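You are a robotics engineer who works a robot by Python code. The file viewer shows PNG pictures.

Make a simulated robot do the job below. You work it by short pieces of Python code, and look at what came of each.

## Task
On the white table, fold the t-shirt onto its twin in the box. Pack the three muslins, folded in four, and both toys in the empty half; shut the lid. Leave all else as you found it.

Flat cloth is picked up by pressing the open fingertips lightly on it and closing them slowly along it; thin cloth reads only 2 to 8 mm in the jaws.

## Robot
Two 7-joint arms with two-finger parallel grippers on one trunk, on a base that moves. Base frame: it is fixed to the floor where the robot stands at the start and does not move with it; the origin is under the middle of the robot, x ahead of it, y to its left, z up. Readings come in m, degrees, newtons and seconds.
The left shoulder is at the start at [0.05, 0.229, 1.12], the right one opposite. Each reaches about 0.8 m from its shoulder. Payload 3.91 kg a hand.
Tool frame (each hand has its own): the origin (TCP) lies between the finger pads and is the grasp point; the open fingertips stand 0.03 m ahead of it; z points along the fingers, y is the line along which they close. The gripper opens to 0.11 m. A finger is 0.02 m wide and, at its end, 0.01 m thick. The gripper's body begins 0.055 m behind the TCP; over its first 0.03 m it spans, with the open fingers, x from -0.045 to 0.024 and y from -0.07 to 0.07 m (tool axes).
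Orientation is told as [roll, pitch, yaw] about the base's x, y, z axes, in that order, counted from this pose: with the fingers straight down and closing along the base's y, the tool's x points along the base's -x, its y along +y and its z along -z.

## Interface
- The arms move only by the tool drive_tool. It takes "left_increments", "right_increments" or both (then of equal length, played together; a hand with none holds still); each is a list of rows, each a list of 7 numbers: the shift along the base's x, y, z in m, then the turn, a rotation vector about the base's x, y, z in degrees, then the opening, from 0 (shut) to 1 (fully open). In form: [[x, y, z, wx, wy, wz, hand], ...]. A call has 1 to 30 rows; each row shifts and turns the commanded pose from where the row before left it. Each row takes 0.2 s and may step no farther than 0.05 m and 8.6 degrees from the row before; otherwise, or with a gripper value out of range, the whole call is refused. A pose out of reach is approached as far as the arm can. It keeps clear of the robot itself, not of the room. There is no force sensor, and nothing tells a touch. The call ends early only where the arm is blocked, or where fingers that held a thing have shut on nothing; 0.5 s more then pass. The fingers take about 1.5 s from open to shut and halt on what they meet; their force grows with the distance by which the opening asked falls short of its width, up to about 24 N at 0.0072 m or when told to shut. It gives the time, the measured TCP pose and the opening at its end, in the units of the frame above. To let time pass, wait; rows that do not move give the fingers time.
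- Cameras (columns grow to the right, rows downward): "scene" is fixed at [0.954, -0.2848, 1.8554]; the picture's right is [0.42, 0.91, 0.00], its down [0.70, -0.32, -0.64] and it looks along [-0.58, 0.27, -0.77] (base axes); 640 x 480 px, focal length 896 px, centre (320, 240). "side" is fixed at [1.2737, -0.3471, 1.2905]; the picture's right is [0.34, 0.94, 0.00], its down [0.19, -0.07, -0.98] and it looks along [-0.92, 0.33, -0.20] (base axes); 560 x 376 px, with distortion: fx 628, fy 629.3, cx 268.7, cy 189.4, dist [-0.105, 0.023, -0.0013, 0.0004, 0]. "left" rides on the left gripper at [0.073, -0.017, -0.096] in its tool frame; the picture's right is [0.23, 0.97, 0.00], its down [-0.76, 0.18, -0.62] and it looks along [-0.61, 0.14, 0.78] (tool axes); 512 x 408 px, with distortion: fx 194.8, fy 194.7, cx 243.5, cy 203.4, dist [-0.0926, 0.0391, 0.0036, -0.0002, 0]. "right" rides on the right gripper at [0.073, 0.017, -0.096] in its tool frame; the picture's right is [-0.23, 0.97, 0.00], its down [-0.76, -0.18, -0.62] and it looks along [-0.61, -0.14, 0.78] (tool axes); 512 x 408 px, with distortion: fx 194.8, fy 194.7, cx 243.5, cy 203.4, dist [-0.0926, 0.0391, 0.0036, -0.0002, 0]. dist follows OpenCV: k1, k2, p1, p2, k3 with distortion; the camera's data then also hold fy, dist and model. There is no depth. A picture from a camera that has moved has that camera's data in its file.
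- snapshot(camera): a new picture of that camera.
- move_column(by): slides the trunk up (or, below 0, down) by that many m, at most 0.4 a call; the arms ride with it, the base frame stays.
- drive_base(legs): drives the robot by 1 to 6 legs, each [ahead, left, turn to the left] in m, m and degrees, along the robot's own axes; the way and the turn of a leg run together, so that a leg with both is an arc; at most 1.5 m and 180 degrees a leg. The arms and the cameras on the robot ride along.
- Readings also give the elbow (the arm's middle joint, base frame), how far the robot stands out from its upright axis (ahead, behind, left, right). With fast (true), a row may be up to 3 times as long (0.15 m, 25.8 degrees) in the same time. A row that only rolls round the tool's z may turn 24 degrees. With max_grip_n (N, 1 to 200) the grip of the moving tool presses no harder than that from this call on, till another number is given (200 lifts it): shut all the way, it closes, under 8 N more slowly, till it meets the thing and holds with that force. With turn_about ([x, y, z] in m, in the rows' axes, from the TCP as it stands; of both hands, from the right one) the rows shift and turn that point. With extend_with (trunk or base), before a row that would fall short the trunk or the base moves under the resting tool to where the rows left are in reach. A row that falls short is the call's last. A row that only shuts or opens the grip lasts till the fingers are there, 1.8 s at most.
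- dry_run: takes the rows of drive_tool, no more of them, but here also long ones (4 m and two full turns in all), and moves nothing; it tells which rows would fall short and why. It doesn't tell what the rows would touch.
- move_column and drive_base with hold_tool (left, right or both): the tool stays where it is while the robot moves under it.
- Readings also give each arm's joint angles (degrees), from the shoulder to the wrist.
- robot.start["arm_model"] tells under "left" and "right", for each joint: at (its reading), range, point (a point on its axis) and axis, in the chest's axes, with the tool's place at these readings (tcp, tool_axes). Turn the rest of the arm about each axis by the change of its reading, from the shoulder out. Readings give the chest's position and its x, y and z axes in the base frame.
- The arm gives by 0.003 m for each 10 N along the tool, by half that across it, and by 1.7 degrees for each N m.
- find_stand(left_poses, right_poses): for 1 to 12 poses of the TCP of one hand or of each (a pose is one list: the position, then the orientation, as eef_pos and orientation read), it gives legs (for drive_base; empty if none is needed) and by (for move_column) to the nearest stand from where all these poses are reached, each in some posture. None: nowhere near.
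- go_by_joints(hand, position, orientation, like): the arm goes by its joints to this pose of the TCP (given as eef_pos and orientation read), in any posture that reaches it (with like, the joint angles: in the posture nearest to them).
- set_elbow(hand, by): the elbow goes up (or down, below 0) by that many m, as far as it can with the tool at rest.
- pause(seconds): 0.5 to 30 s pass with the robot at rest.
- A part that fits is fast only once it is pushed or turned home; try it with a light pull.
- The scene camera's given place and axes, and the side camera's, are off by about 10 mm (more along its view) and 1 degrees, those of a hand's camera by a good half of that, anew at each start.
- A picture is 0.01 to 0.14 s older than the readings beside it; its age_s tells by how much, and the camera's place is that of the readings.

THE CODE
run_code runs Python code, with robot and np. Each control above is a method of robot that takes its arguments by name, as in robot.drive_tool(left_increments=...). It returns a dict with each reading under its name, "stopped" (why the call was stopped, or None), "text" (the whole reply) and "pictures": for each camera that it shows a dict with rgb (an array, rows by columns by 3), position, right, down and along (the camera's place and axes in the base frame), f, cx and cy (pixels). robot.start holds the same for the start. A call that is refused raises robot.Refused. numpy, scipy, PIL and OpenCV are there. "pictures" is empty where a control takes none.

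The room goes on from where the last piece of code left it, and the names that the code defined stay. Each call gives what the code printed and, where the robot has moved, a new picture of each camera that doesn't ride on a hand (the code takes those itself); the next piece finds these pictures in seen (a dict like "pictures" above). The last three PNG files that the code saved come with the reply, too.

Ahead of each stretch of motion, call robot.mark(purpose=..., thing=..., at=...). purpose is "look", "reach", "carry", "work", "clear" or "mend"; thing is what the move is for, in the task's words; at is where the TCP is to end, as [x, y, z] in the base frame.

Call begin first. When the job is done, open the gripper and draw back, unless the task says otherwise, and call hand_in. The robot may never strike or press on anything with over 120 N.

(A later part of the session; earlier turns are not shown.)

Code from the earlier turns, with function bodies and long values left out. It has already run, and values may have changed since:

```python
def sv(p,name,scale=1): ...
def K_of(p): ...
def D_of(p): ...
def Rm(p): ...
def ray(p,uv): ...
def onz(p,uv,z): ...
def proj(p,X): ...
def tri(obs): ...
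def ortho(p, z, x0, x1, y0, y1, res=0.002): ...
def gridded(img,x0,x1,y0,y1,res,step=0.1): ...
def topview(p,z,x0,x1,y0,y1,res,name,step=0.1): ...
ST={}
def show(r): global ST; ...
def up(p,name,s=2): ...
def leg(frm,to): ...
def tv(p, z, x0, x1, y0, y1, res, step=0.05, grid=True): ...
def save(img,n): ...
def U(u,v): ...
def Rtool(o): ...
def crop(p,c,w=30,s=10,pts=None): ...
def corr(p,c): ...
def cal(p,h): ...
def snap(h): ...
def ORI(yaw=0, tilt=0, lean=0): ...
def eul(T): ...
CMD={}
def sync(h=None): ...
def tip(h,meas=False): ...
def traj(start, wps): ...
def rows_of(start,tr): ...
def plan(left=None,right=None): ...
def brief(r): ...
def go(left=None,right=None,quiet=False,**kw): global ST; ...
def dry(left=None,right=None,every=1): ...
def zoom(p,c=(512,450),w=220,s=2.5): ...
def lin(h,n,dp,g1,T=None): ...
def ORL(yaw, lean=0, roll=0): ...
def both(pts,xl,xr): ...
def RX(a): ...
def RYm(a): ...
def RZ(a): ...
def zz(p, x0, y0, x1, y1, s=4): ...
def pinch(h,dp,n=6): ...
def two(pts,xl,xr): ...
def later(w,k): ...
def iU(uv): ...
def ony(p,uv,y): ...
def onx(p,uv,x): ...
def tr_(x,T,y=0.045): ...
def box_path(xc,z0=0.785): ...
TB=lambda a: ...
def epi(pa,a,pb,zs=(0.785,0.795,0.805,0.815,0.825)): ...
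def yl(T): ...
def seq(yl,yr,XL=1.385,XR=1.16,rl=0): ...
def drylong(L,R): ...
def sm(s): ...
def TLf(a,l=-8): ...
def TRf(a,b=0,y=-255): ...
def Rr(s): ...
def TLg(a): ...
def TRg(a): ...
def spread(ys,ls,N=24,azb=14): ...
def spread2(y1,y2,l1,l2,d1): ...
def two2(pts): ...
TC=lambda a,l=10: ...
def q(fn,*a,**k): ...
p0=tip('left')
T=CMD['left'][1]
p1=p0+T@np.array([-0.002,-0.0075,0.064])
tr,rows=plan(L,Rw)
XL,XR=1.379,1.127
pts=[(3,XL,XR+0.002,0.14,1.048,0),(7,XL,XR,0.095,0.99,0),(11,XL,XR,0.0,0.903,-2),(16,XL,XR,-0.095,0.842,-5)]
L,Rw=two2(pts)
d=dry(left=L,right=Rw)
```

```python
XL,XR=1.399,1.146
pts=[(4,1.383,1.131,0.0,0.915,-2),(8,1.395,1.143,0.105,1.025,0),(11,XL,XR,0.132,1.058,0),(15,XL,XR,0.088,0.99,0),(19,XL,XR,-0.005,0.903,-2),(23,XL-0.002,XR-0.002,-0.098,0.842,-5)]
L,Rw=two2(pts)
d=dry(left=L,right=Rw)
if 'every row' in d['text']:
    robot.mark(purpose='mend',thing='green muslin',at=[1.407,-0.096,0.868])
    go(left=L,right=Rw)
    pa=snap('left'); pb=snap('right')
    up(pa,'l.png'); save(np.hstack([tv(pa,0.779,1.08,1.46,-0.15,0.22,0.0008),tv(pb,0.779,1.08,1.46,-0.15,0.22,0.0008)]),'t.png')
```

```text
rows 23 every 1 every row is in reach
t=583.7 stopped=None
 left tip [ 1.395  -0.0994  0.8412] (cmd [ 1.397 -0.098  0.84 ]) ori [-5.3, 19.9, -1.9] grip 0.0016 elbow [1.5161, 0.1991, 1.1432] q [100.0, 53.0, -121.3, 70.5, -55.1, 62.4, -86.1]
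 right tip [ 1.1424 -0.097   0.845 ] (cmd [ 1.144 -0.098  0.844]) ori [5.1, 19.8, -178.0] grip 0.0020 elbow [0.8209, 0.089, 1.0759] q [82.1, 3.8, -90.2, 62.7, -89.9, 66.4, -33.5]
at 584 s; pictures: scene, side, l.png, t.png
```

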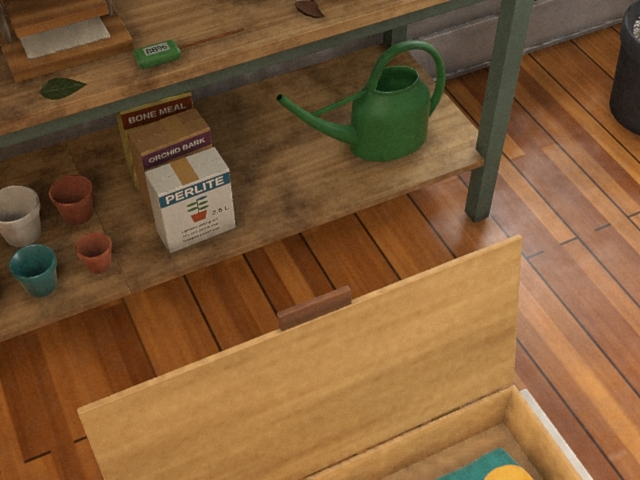

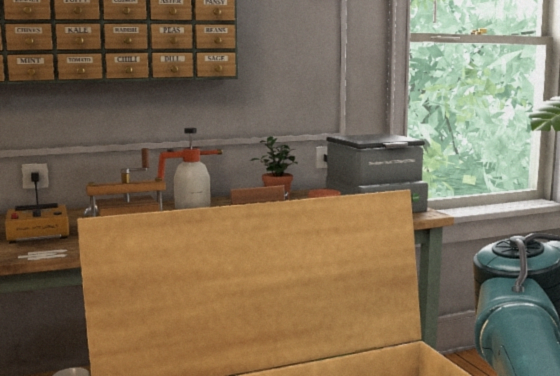

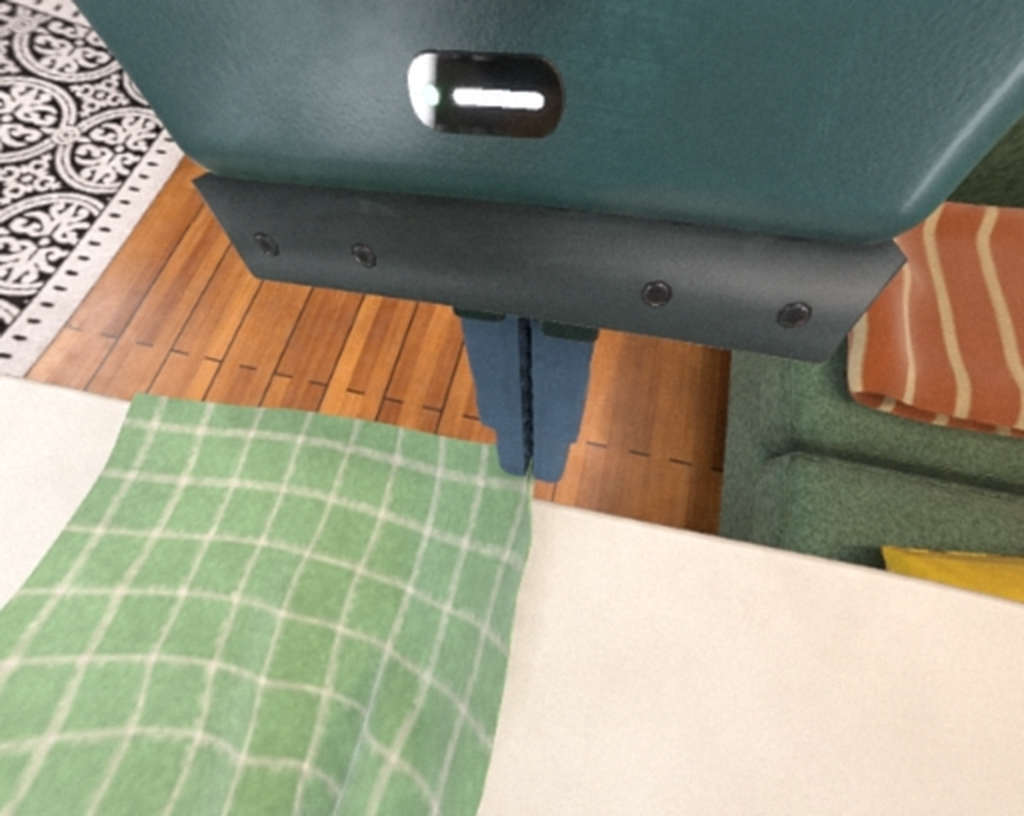

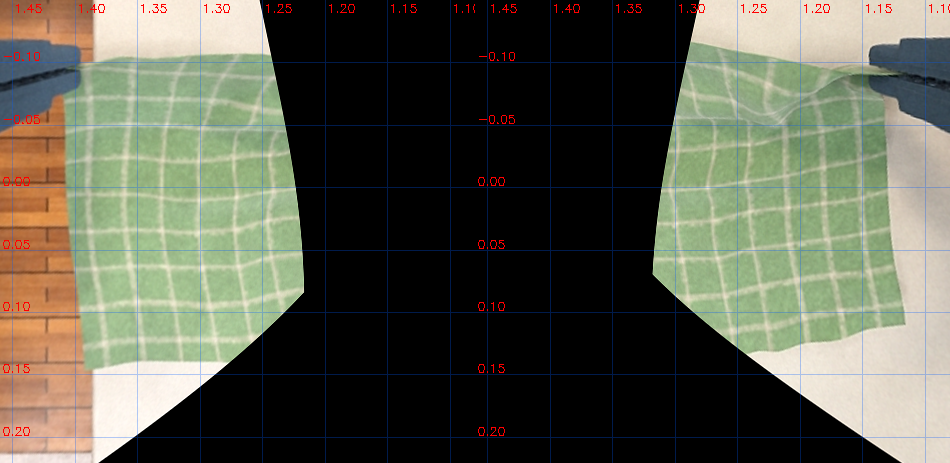

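```python
P4=[(4,1.397,-0.055,1.144,-0.062,0.878,-12),(8,1.396,0.012,1.143,-0.004,0.895,-18),(12,1.394,0.075,1.141,0.05,0.858,-24),(17,1.392,0.122,1.139,0.092,0.800,-27)]
L=[(t,[xl,yl,z-0.002],RZ(7*t/17)@TLg(a),0) for t,xl,yl,xr,yr,z,a in P4]
Rw=[(t,[xr,yr,z+0.002],RZ(7*t/17)@TRg(a),0) for t,xl,yl,xr,yr,z,a in P4]
d=dry(left=L,right=Rw)
if 'every row' not in d['text']:
    L=[(t,[xl,yl,z-0.002],TLg(a*0.93),0) for t,xl,yl,xr,yr,z,a in P4]; d=dry(left=L,right=Rw)
if 'every row' in d['text']:
    robot.mark(purpose='work',thing='green muslin',at=[1.40,0.135,0.825])
    go(left=L,right=Rw)
    pa=snap('left'); pb=snap('right')
    up(pa,'l.png'); up(pb,'r.png'); save(np.hstack([tv(pa,0.779,1.08,1.46,-0.1,0.22,0.0008),tv(pb,0.779,1.08,1.46,-0.1,0.22,0.0008)]),'t.png')
```

```text
rows 17 every 1 every row is in reach
t=587.6 stopped=None
 left tip [1.3898 0.1206 0.7987] (cmd [1.392 0.122 0.798]) ori [-28.1, 17.9, -2.5] grip 0.0016 elbow [1.581, 0.4682, 1.1001] q [96.7, 106.2, -127.9, 132.2, -112.4, 35.7, -57.8]
 right tip [1.1377 0.0931 0.8031] (cmd [1.139 0.092 0.802]) ori [28.4, 17.8, -163.8] grip 0.0020 elbow [0.7698, 0.097, 1.057] q [79.1, 13.0, -107.7, 118.7, -141.9, 65.7, 18.3]
at 588 s; pictures: scene, side, l.png, r.png, t.png
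```

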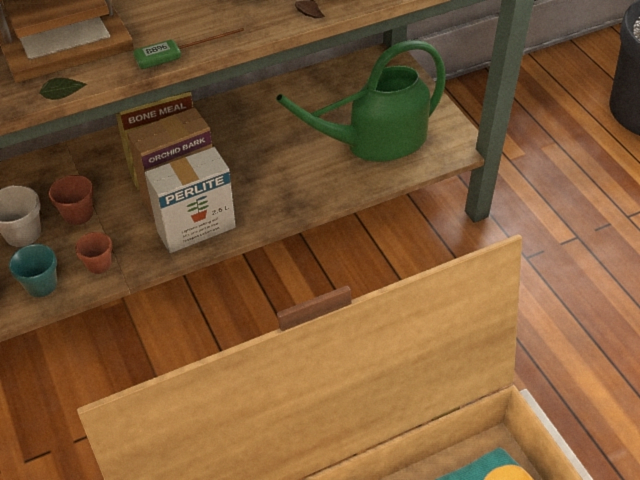

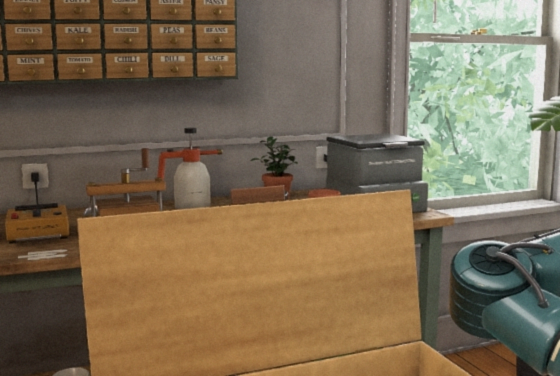

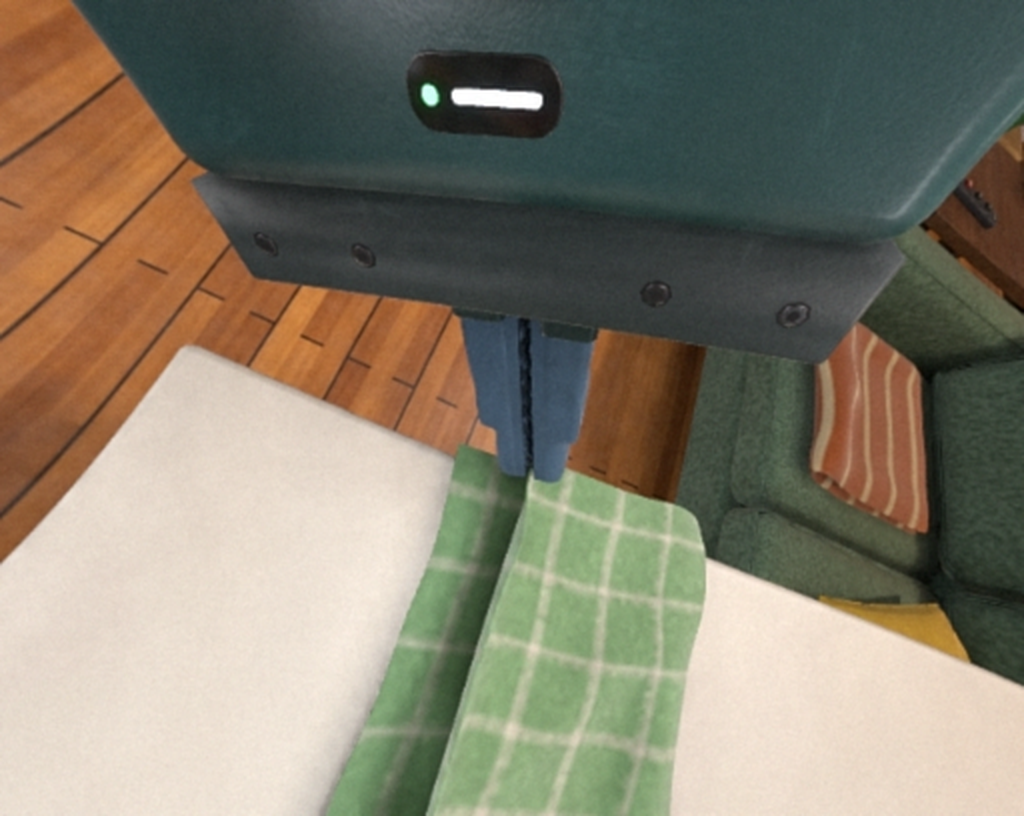

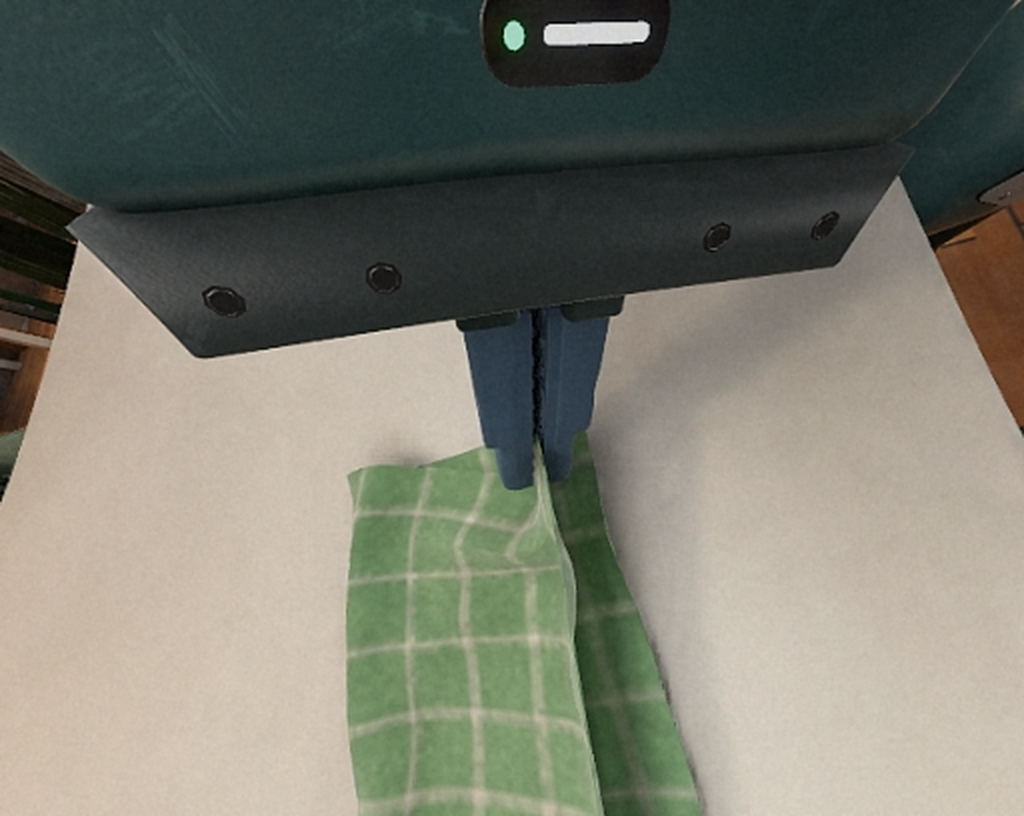

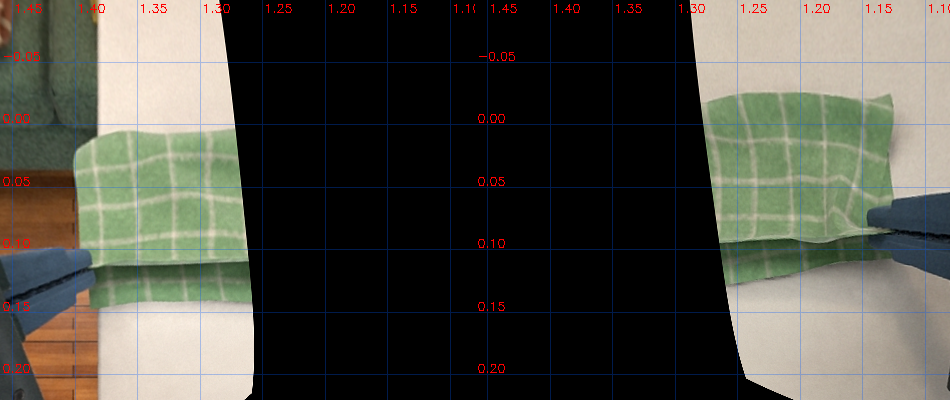

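```python
L=[(3,[1.393,0.137,0.7905],RZ(5)@TLg(-21),0),
   (6,[1.393,0.140,0.7935],RZ(5)@TLg(-19),0.014),
   (9,[1.396,0.145,0.815],RZ(5)@TLg(-14),0.026),
   (13,[1.408,0.128,0.86],RX(-5)@ORL(105,-25),0.04),
   (19,[1.42,0.095,0.885],ORI(130,35),0.055)]
Rw=[(3,[1.140,0.103,0.7955],RZ(7)@TRg(-27),0),
   (6,[1.140,0.106,0.7985],RZ(7)@TRg(-26),0.014),
   (9,[1.136,0.114,0.819],RZ(7)@TRg(-20),0.026),
   (13,[1.122,0.11,0.87],RX(-10)@ORL(-80,-18),0.035),
   (19,[1.08,0.07,0.94],ORL(-58,-8),0.037)]
d=dry(left=L,right=Rw)
if 'every row' in d['text']:
    robot.mark(purpose='clear',thing='green muslin',at=[1.43,0.095,0.91])
    go(left=L,right=Rw)
    pl=snap('left'); pr=snap('right')
    up(pl,'l.png'); up(pr,'r.png')
    a=tv(pl,0.779,1.08,1.45,-0.1,0.22,0.0008); b=tv(pr,0.779,1.08,1.45,-0.1,0.22,0.0008)
    save(np.hstack([a,b]),'t.png')
```

```text
rows 19 every 1 every row is in reach
t=591.9 stopped=None
 left tip [1.4177 0.0926 0.8857] (cmd [1.42  0.095 0.885]) ori [24.5, 26.1, 45.8] grip 0.0556 elbow [1.589, 0.3861, 1.1161] q [98.5, 91.3, -108.3, 103.7, -56.9, 75.2, -45.1]
 right tip [1.0786 0.0703 0.9416] (cmd [1.08 0.07 0.94]) ori [0.0, 8.3, -147.9] grip 0.0376 elbow [0.7538, 0.0949, 1.1531] q [96.2, 16.2, -89.7, 101.8, -78.8, 84.1, -36.6]
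at 592 s; pictures: scene, side, l.png, r.png, t.png
```

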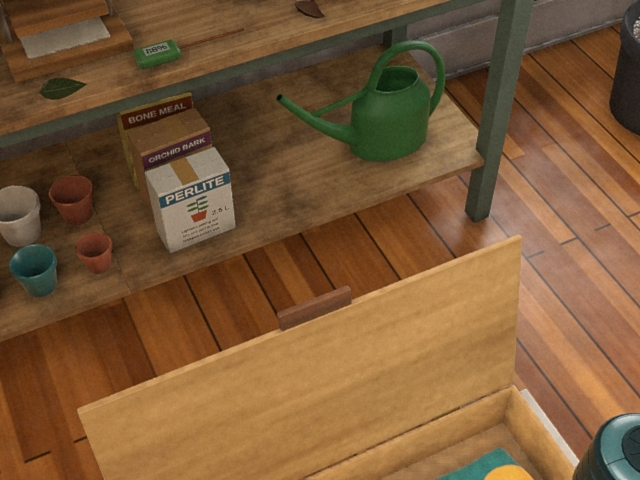

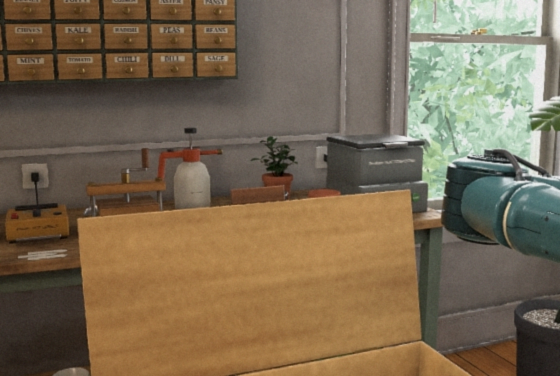

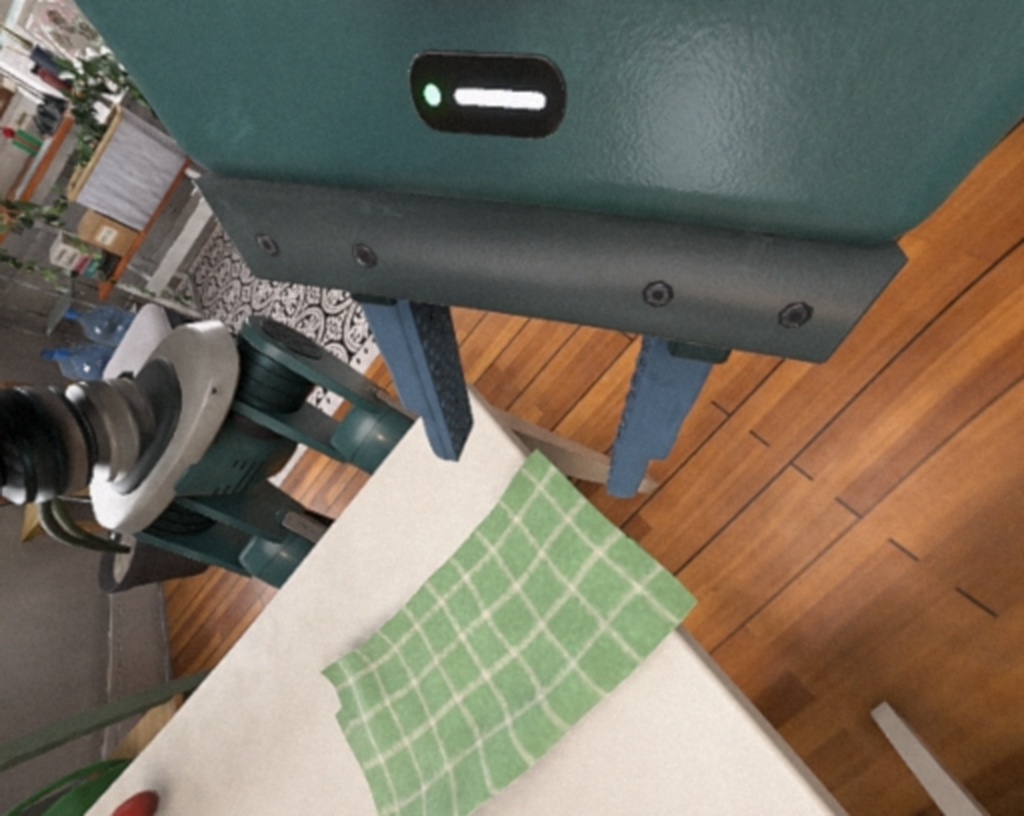

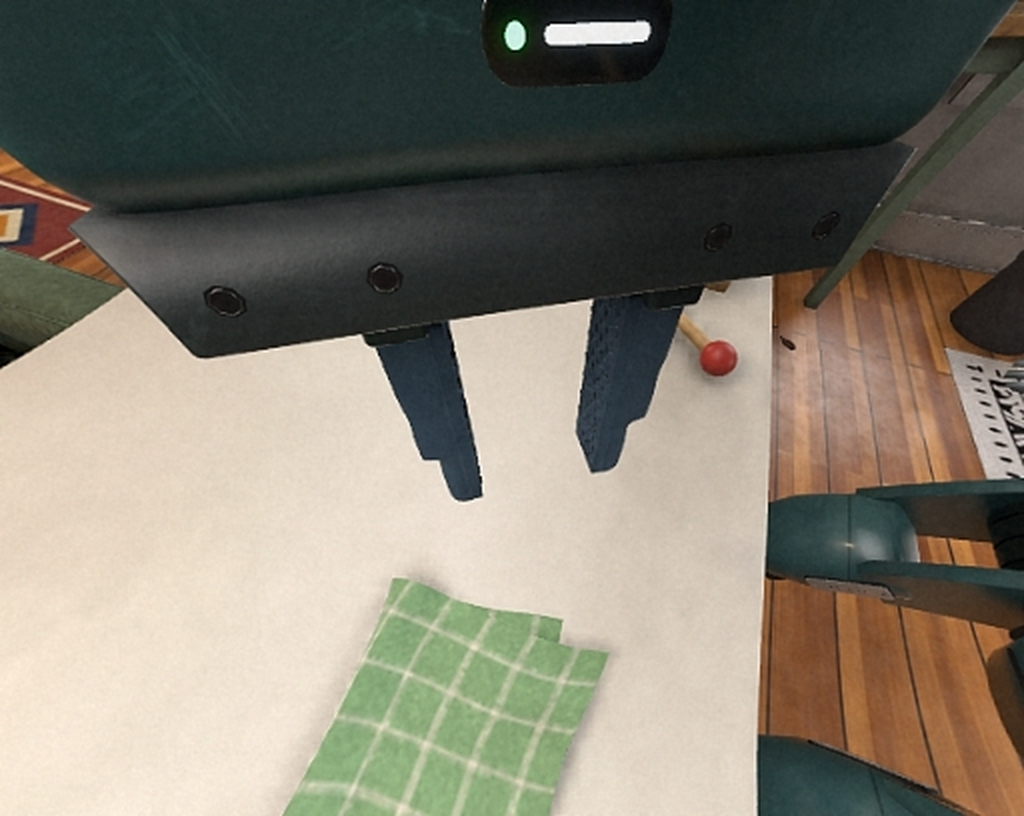

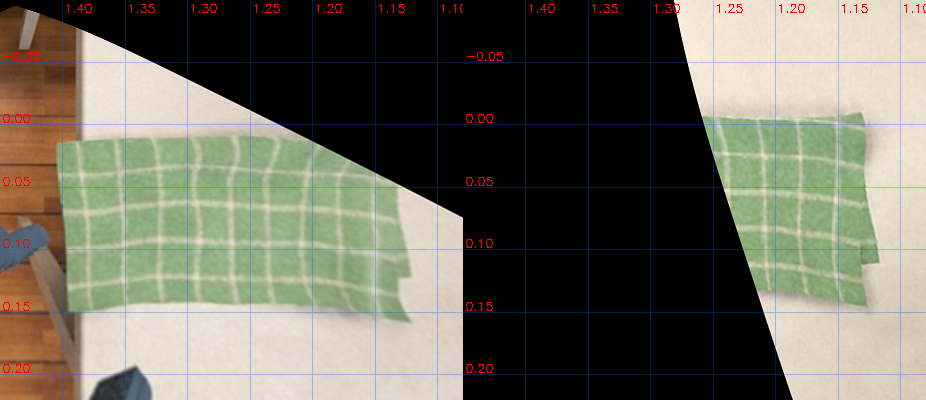

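```python
LLp=[([1.44,0.082,0.845],ORI(155,52)),([1.417,0.08,0.781],ORI(180,70)),([1.386,0.08,0.7825],ORI(180,70)),([1.34,0.075,0.88],ORI(180,42)),([1.26,0.05,1.04],ORI(180,28)),([1.20,0.0,1.18],ORI(180,22,8)),([1.17,-0.02,1.25],ORI(180,20,12)),([1.17,-0.02,1.25],ORI(180,20,12)),
     ([1.27,-0.02,1.21],ORI(180,40,8)),([1.35,-0.02,1.10],ORI(180,60,0)),([1.37,-0.02,1.05],ORI(180,60,0)),([1.42,-0.03,1.0],ORI(170,50,0))]
RRp=[([1.04,0.03,0.98],ORI(-100,-25)),([1.02,0.0,1.0],ORI(-140,-60)),([1.02,-0.01,1.0],ORI(-170,-90)),([1.02,-0.02,1.0],ORI(-180,-105)),([1.03,-0.02,1.0],ORI(-180,-112)),([1.04,-0.02,1.0],ORI(-180,-115)),([1.08,-0.02,1.0],ORI(-180,-115)),([1.16,-0.02,1.02],ORI(-180,-115)),
     ([1.13,-0.02,1.06],ORI(-180,-95)),([1.10,-0.02,1.10],ORI(-180,-70)),([1.09,-0.03,1.13],ORI(-180,-45)),([1.0,-0.06,1.16],ORI(-160,-15,10))]
print(q(drylong,LLp,RRp))
RR2=RRp+[([0.85,-0.07,1.17],ORI(-120,0,18)),([0.64,-0.07,1.15],TC(15,5)),([0.64,-0.08,1.05],TC(12,5)),([0.64,-0.2,1.0],TC(18,5)),([0.64,-0.30,0.93],TC(32,5)),([0.64,-0.2,0.895],TC(32,5)),([0.64,-0.145,0.825],TC(35,5))]
LL2=LLp+[LLp[-1]]*7
print(q(drylong,LL2,RR2))
```

```text
every row is in reach
every row is in reach
at 592 s; pictures: scene, side
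```

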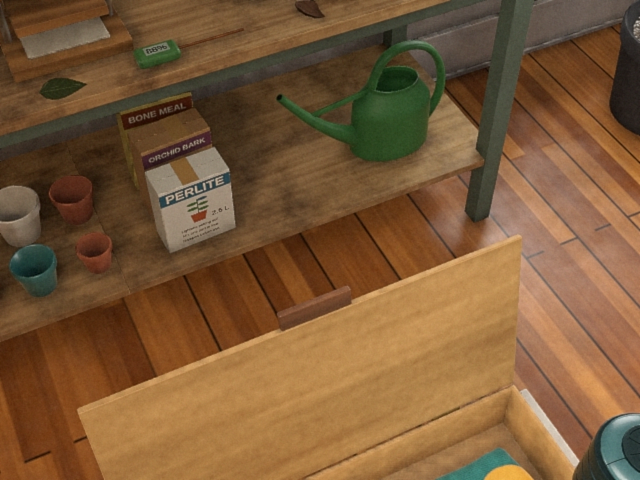

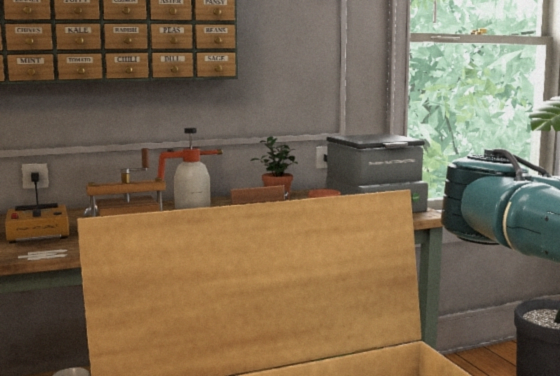

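```python
L=[(6,[1.44,0.085,0.845],ORI(155,52),0.066),(12,[1.43,0.081,0.795],ORI(177,68),0.068),(16,[1.417,0.08,0.781],ORI(180,70),0.068)]
Rw=[(8,[1.06,0.03,0.985],ORI(-100,-28),0.05),(16,[1.05,0.0,1.01],ORI(-138,-58),0.07)]
d=dry(left=L,right=Rw)
tr,rows=plan(L,Rw); ok=True
for k,v in rows.items():
    a=np.array(v); m=np.linalg.norm(a[:,3:6],axis=1).max(); print(k,m); ok&=m<=8.6
if 'every row' in d['text'] and ok:
    robot.mark(purpose='reach',thing='green muslin',at=[1.445,0.08,0.791])
    go(left=L,right=Rw)
    pl=snap('left'); up(pl,'l.png')
```

```text
rows 16 every 1 every row is in reach
left_increments 5.57037185686635
right_increments 6.689600116385963
t=595.8 stopped=None
 left tip [1.4146 0.0781 0.7827] (cmd [1.417 0.08  0.781]) ori [70.0, 0.1, 90.4] grip 0.0672 elbow [1.5631, 0.2831, 1.0711] q [71.5, 69.4, -121.5, 64.7, -2.7, 82.5, -47.0]
 right tip [1.0479e+00 6.0000e-04 1.0110e+00] (cmd [1.05 0.   1.01]) ori [-49.9, 34.6, 115.5] grip 0.0708 elbow [0.6151, 0.1668, 1.0849] q [79.8, 45.2, -75.8, 106.1, -61.1, 49.8, 7.4]
at 596 s; pictures: scene, side, l.png
```

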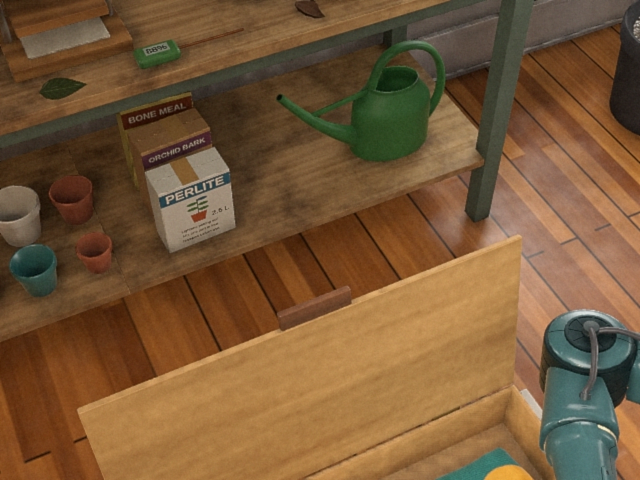

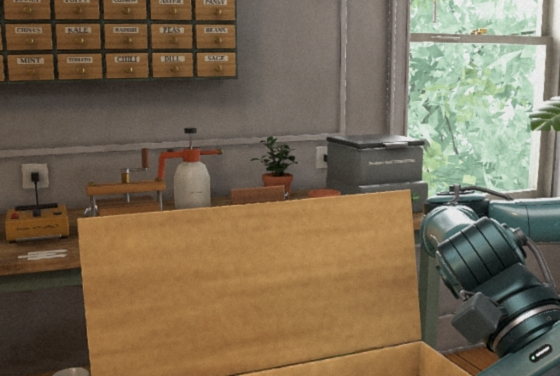

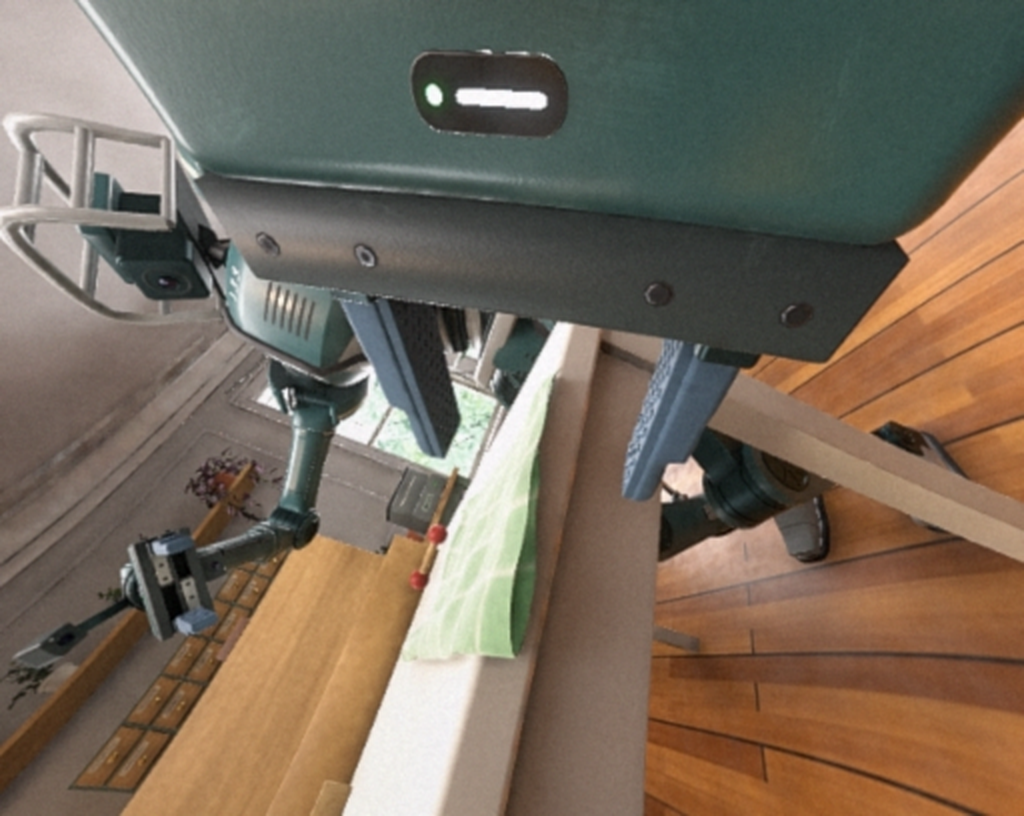

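```python
y=0.08; Rg=ORI(180,70)
robot.mark(purpose='reach',thing='green muslin',at=[1.414,y,0.793])
W=[(4,[1.3780,y,0.775],Rg,0.068)]
for i in range(1,8):
    o=0.068*(1-i/7)
    W.append((4+i,[1.3888-o/2*0.342-0.0028*(i/7)**2,y,0.775+0.007*i/7],Rg,o))
W.append((12,[1.386,y,0.782],Rg,0))
go(left=W)
pl=snap('left'); save(zz(pl,380,340,680,700,2.8),'l.png')
```

```text
t=598.5 stopped=None
 left tip [1.3836 0.0782 0.7835] (cmd [1.386 0.08  0.782]) ori [69.8, 0.0, 90.3] grip 0.0024 elbow [1.565, 0.2881, 1.0751] q [72.2, 70.5, -120.3, 72.2, -4.3, 76.2, -44.9]
 right tip [1.0481e+00 6.0000e-04 1.0107e+00] (cmd [1.05 0.   1.01]) ori [-49.9, 34.6, 115.6] grip 0.0708 elbow [0.6149, 0.1669, 1.0841] q [79.8, 45.1, -75.8, 106.1, -61.2, 49.8, 7.4]
at 599 s; pictures: scene, side, l.png
```

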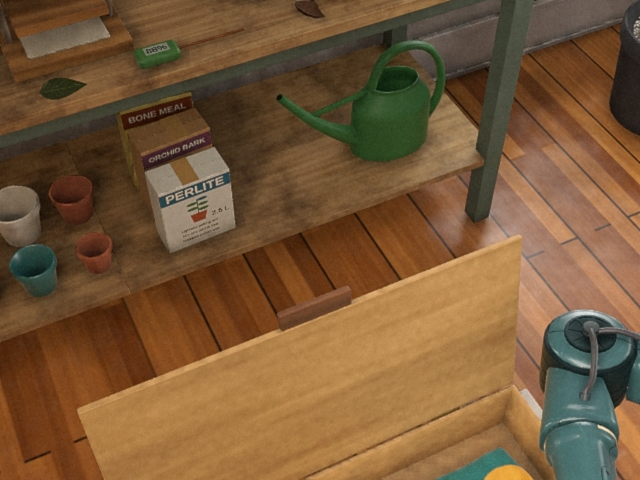

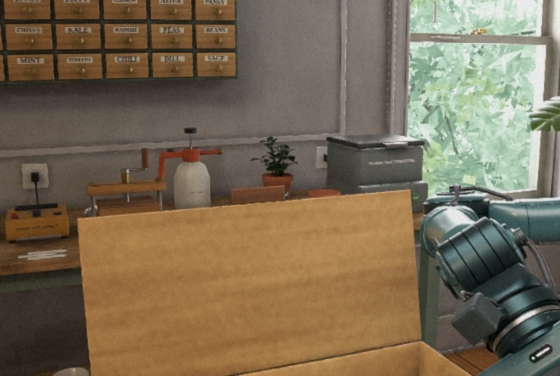

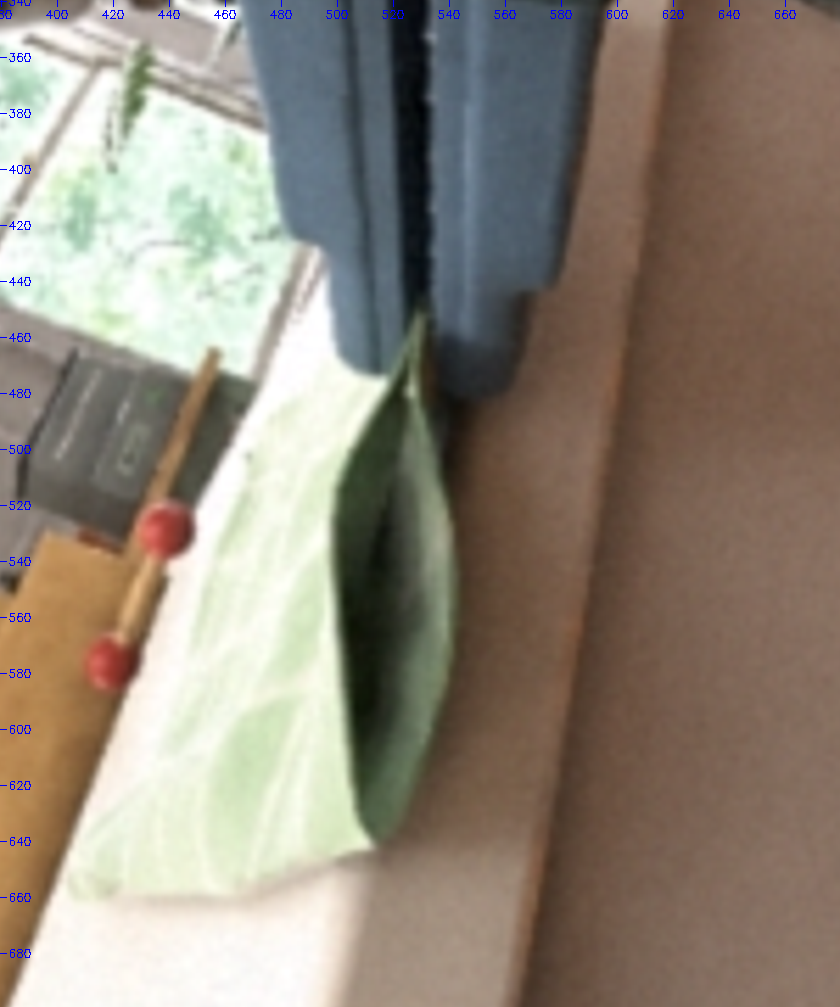

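```python
L=[(3,[1.372,0.08,0.815],ORI(180,56),0),(7,[1.335,0.074,0.895],ORI(180,40),0),(12,[1.265,0.055,1.03],ORI(180,27),0),(17,[1.23,0.015,1.17],ORI(180,20,4),0),(22,[1.22,-0.015,1.262],ORI(180,17,7),0)]
Rw=[(8,[1.05,-0.01,1.01],ORI(-165,-85),0.085),(14,[1.07,-0.02,1.005],ORI(-180,-105),0.09),(22,[1.12,-0.022,1.0],ORI(-180,-114),0.09)]
d=dry(left=L,right=Rw)
if 'every row' in d['text']:
    robot.mark(purpose='carry',thing='green muslin',at=[1.229,-0.011,1.29])
    go(left=L,right=Rw); robot.pause(seconds=1.0)
    pa=snap('left'); pb=snap('right')
    up(pa,'l.png'); up(pb,'r.png')
```

```text
rows 22 every 1 every row is in reach
STOPPED clock: 603.0
left_eef_pos: [1.2426, 0.0211, 1.1918]
left_orientation: [21.0, 3.6, 91.4]
left_grip_width: 0.0024
left_joint angles: [129.8, 49.6, -98.1, 94.5, -51.0, 91.7, 50.8]
left_elbow: [1.502, 0.231, 1.257]
right_eef_pos: [1.0541, -0.0222, 0.9986]
right_orientation: [-108.1, 1.0, 89.6]
right_grip_width: 0.0908
right_joint angles: [42.7, 31.2, -54.7, 89.2, -17.9, 47.0, -12.6]
right_elbow: [0.6741, 0.2029, 0.9279]
left joints allow a turn about the tool's z of: [230.0, -140.0]
right joints allow a turn about the tool's z of: [230.0, -190.0]
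trunk travel left (down, up): [-0.341, 0.162]
robot x, y, heading: [1.0519, 0.4458, -89.7]
stands out: [0.57, 0.3, 0.52, 0.45]
chest position: [1.0523, 0.4501, 1.1209]
chest axes: [[0.002, -1.0, 0.0032], [1.0, 0.002, -0.0032], [0.0032, 0.0032, 1.0]]
stopped in row 19 (right hand): the arm was blocked; the commanded pose is now the measured one
t=603.0 stopped=stopped in row 19 (right hand): the arm was blocked; the commanded pose is now the measured one
 left tip [1.2319 0.0191 1.1638] (cmd [1.2319 0.0191 1.1638]) ori [21.0, 3.6, 91.4] grip 0.0024 elbow [1.502, 0.231, 1.257] q [129.8, 49.6, -98.1, 94.5, -51.0, 91.7, 50.8]
 right tip [ 1.0826 -0.0222  1.0079] (cmd [ 1.0826 -0.0222  1.0079]) ori [-108.1, 1.0, 89.6] grip 0.0908 elbow [0.6741, 0.2029, 0.9279] q [42.7, 31.2, -54.7, 89.2, -17.9, 47.0, -12.6]
at 604 s; pictures: scene, side, l.png, r.png
```

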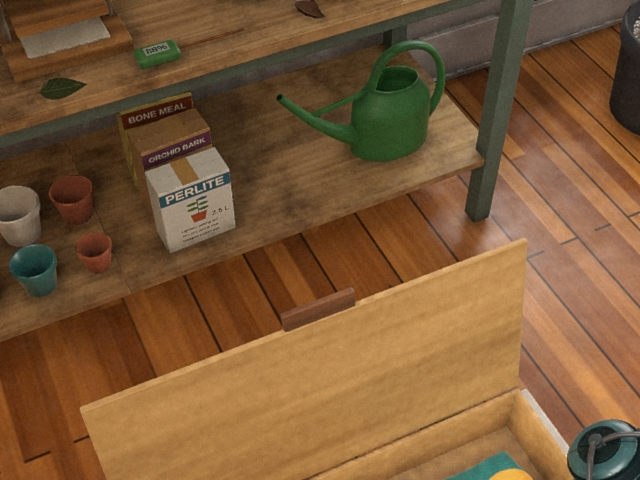

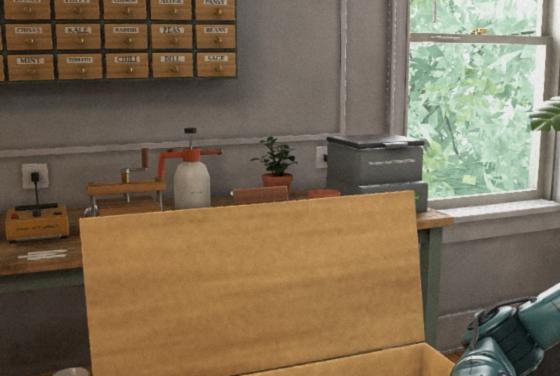

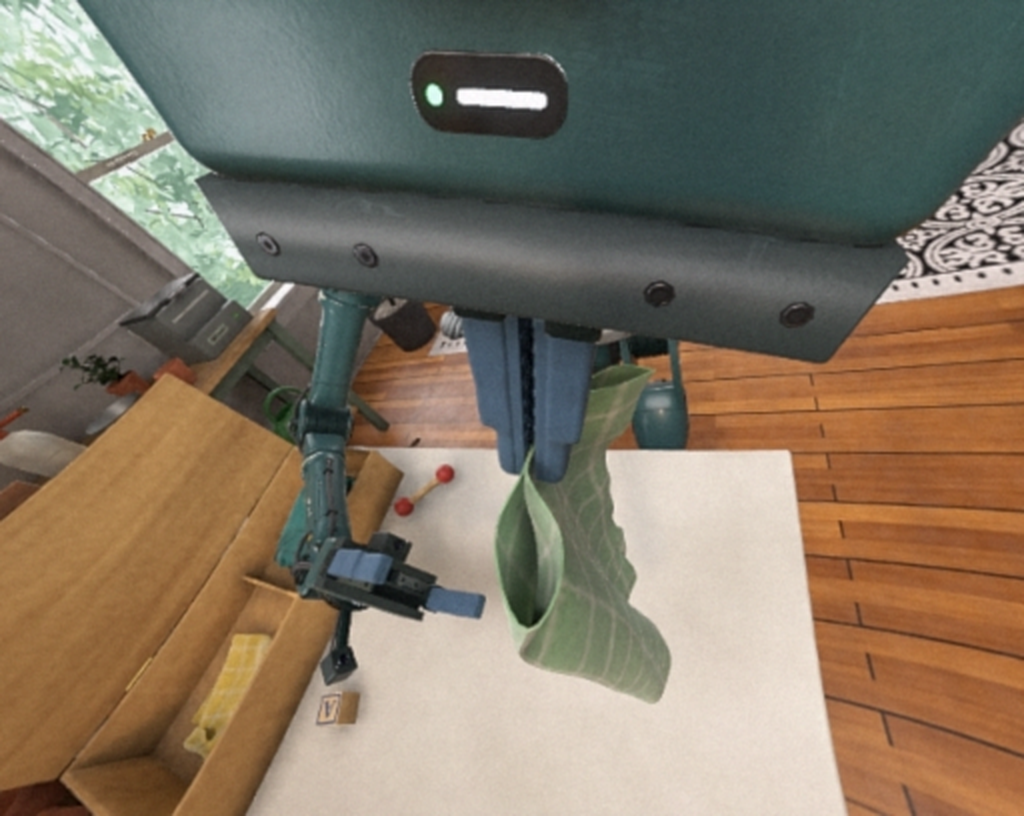

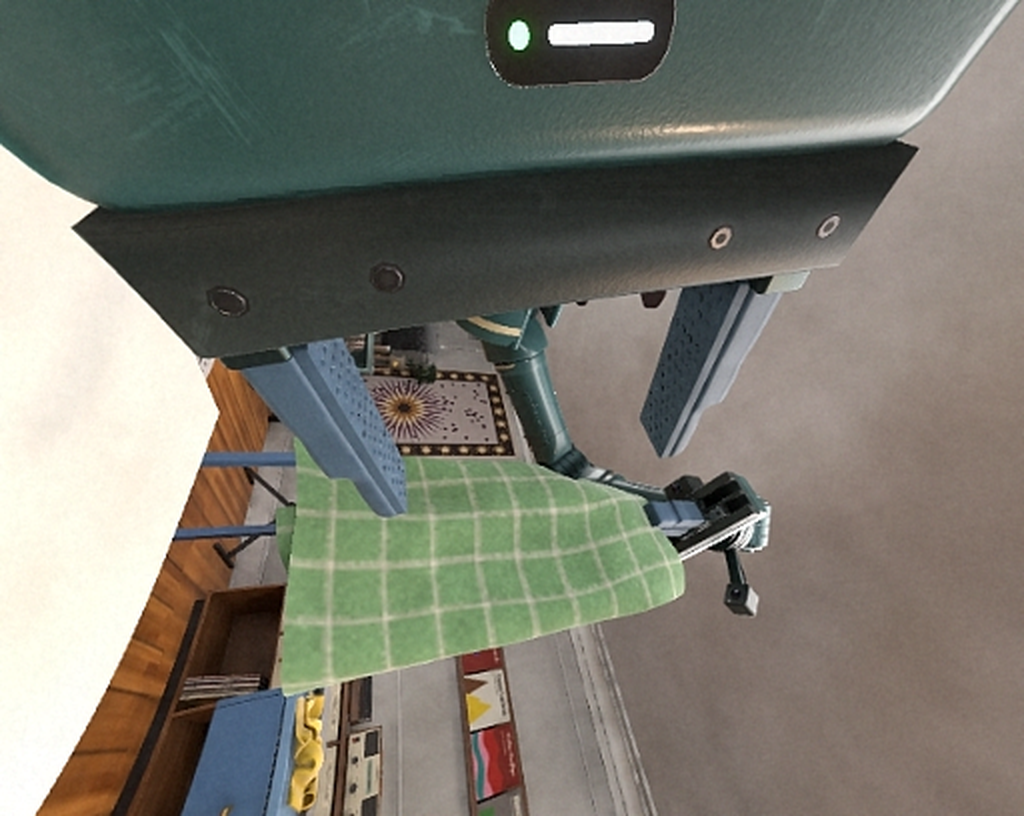

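```python
robot.mark(purpose='mend',thing='box',at=ST['right_eef_pos'])
ST=robot.set_elbow(hand='right',by=0.09); sync(); brief(ST)
for h in ('left','right'): print(h,CMD[h][2])
```

```text
t=605.4 stopped=None
 left tip [1.2292 0.0161 1.1635] (cmd [1.2292 0.0161 1.1635]) ori [20.8, 3.5, 91.4] grip 0.0024 elbow [1.5019, 0.23, 1.2567] q [129.9, 49.5, -98.1, 94.3, -50.9, 91.9, 50.8]
 right tip [ 1.0802 -0.0251  1.0077] (cmd [ 1.0802 -0.0251  1.0077]) ori [-108.3, 0.9, 89.7] grip 0.0908 elbow [0.6481, 0.1591, 1.019] q [67.0, 37.6, -90.4, 89.2, 23.4, 48.1, -41.5]
left 0.0
right 0.09
at 606 s; pictures: scene, side
```

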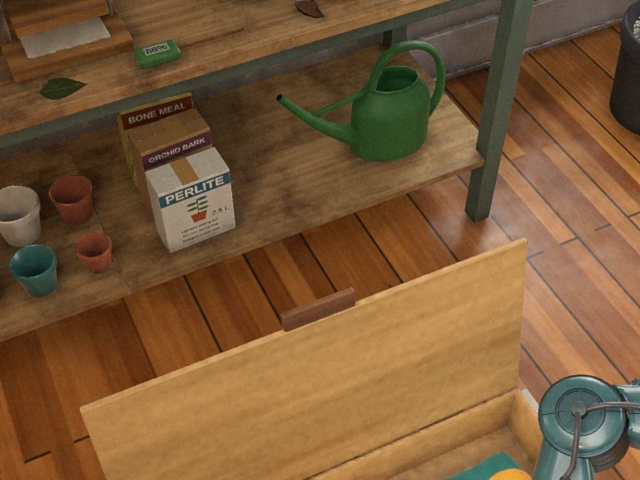

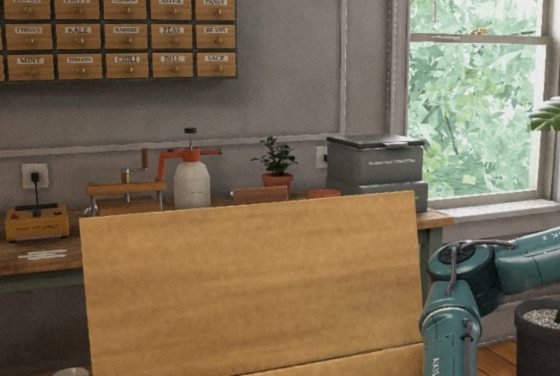

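```python
L=[(8,[1.225,-0.015,1.28],ORI(180,16,7),0)]
Rw=[(8,[1.125,-0.022,1.052],ORI(-180,-114),0.095)]
d=dry(left=L,right=Rw)
if 'every row' in d['text']:
    robot.mark(purpose='reach',thing='green muslin',at=[1.098,-0.022,1.04])
    go(left=L,right=Rw); robot.pause(seconds=1.5)
    pa=snap('left'); pb=snap('right')
    save(zz(pa,380,330,760,760,2.4),'a.png'); save(zz(pb,220,330,760,760,1.9),'b.png')
```

```text
rows 8 every 1 every row is in reach
t=608.4 stopped=None
 left tip [ 1.2249 -0.0143  1.2794] (cmd [ 1.225 -0.015  1.28 ]) ori [16.3, 6.6, 91.9] grip 0.0024 elbow [1.431, 0.21, 1.3151] q [136.3, 32.9, -94.8, 65.8, -51.9, 107.5, 44.8]
 right tip [ 1.125  -0.0223  1.0509] (cmd [ 1.125 -0.022  1.052]) ori [-114.0, -0.2, 89.9] grip 0.0936 elbow [0.678, 0.1451, 1.0079] q [65.5, 31.1, -84.9, 90.1, 26.8, 43.3, -42.9]
at 610 s; pictures: scene, side, a.png, b.png
```

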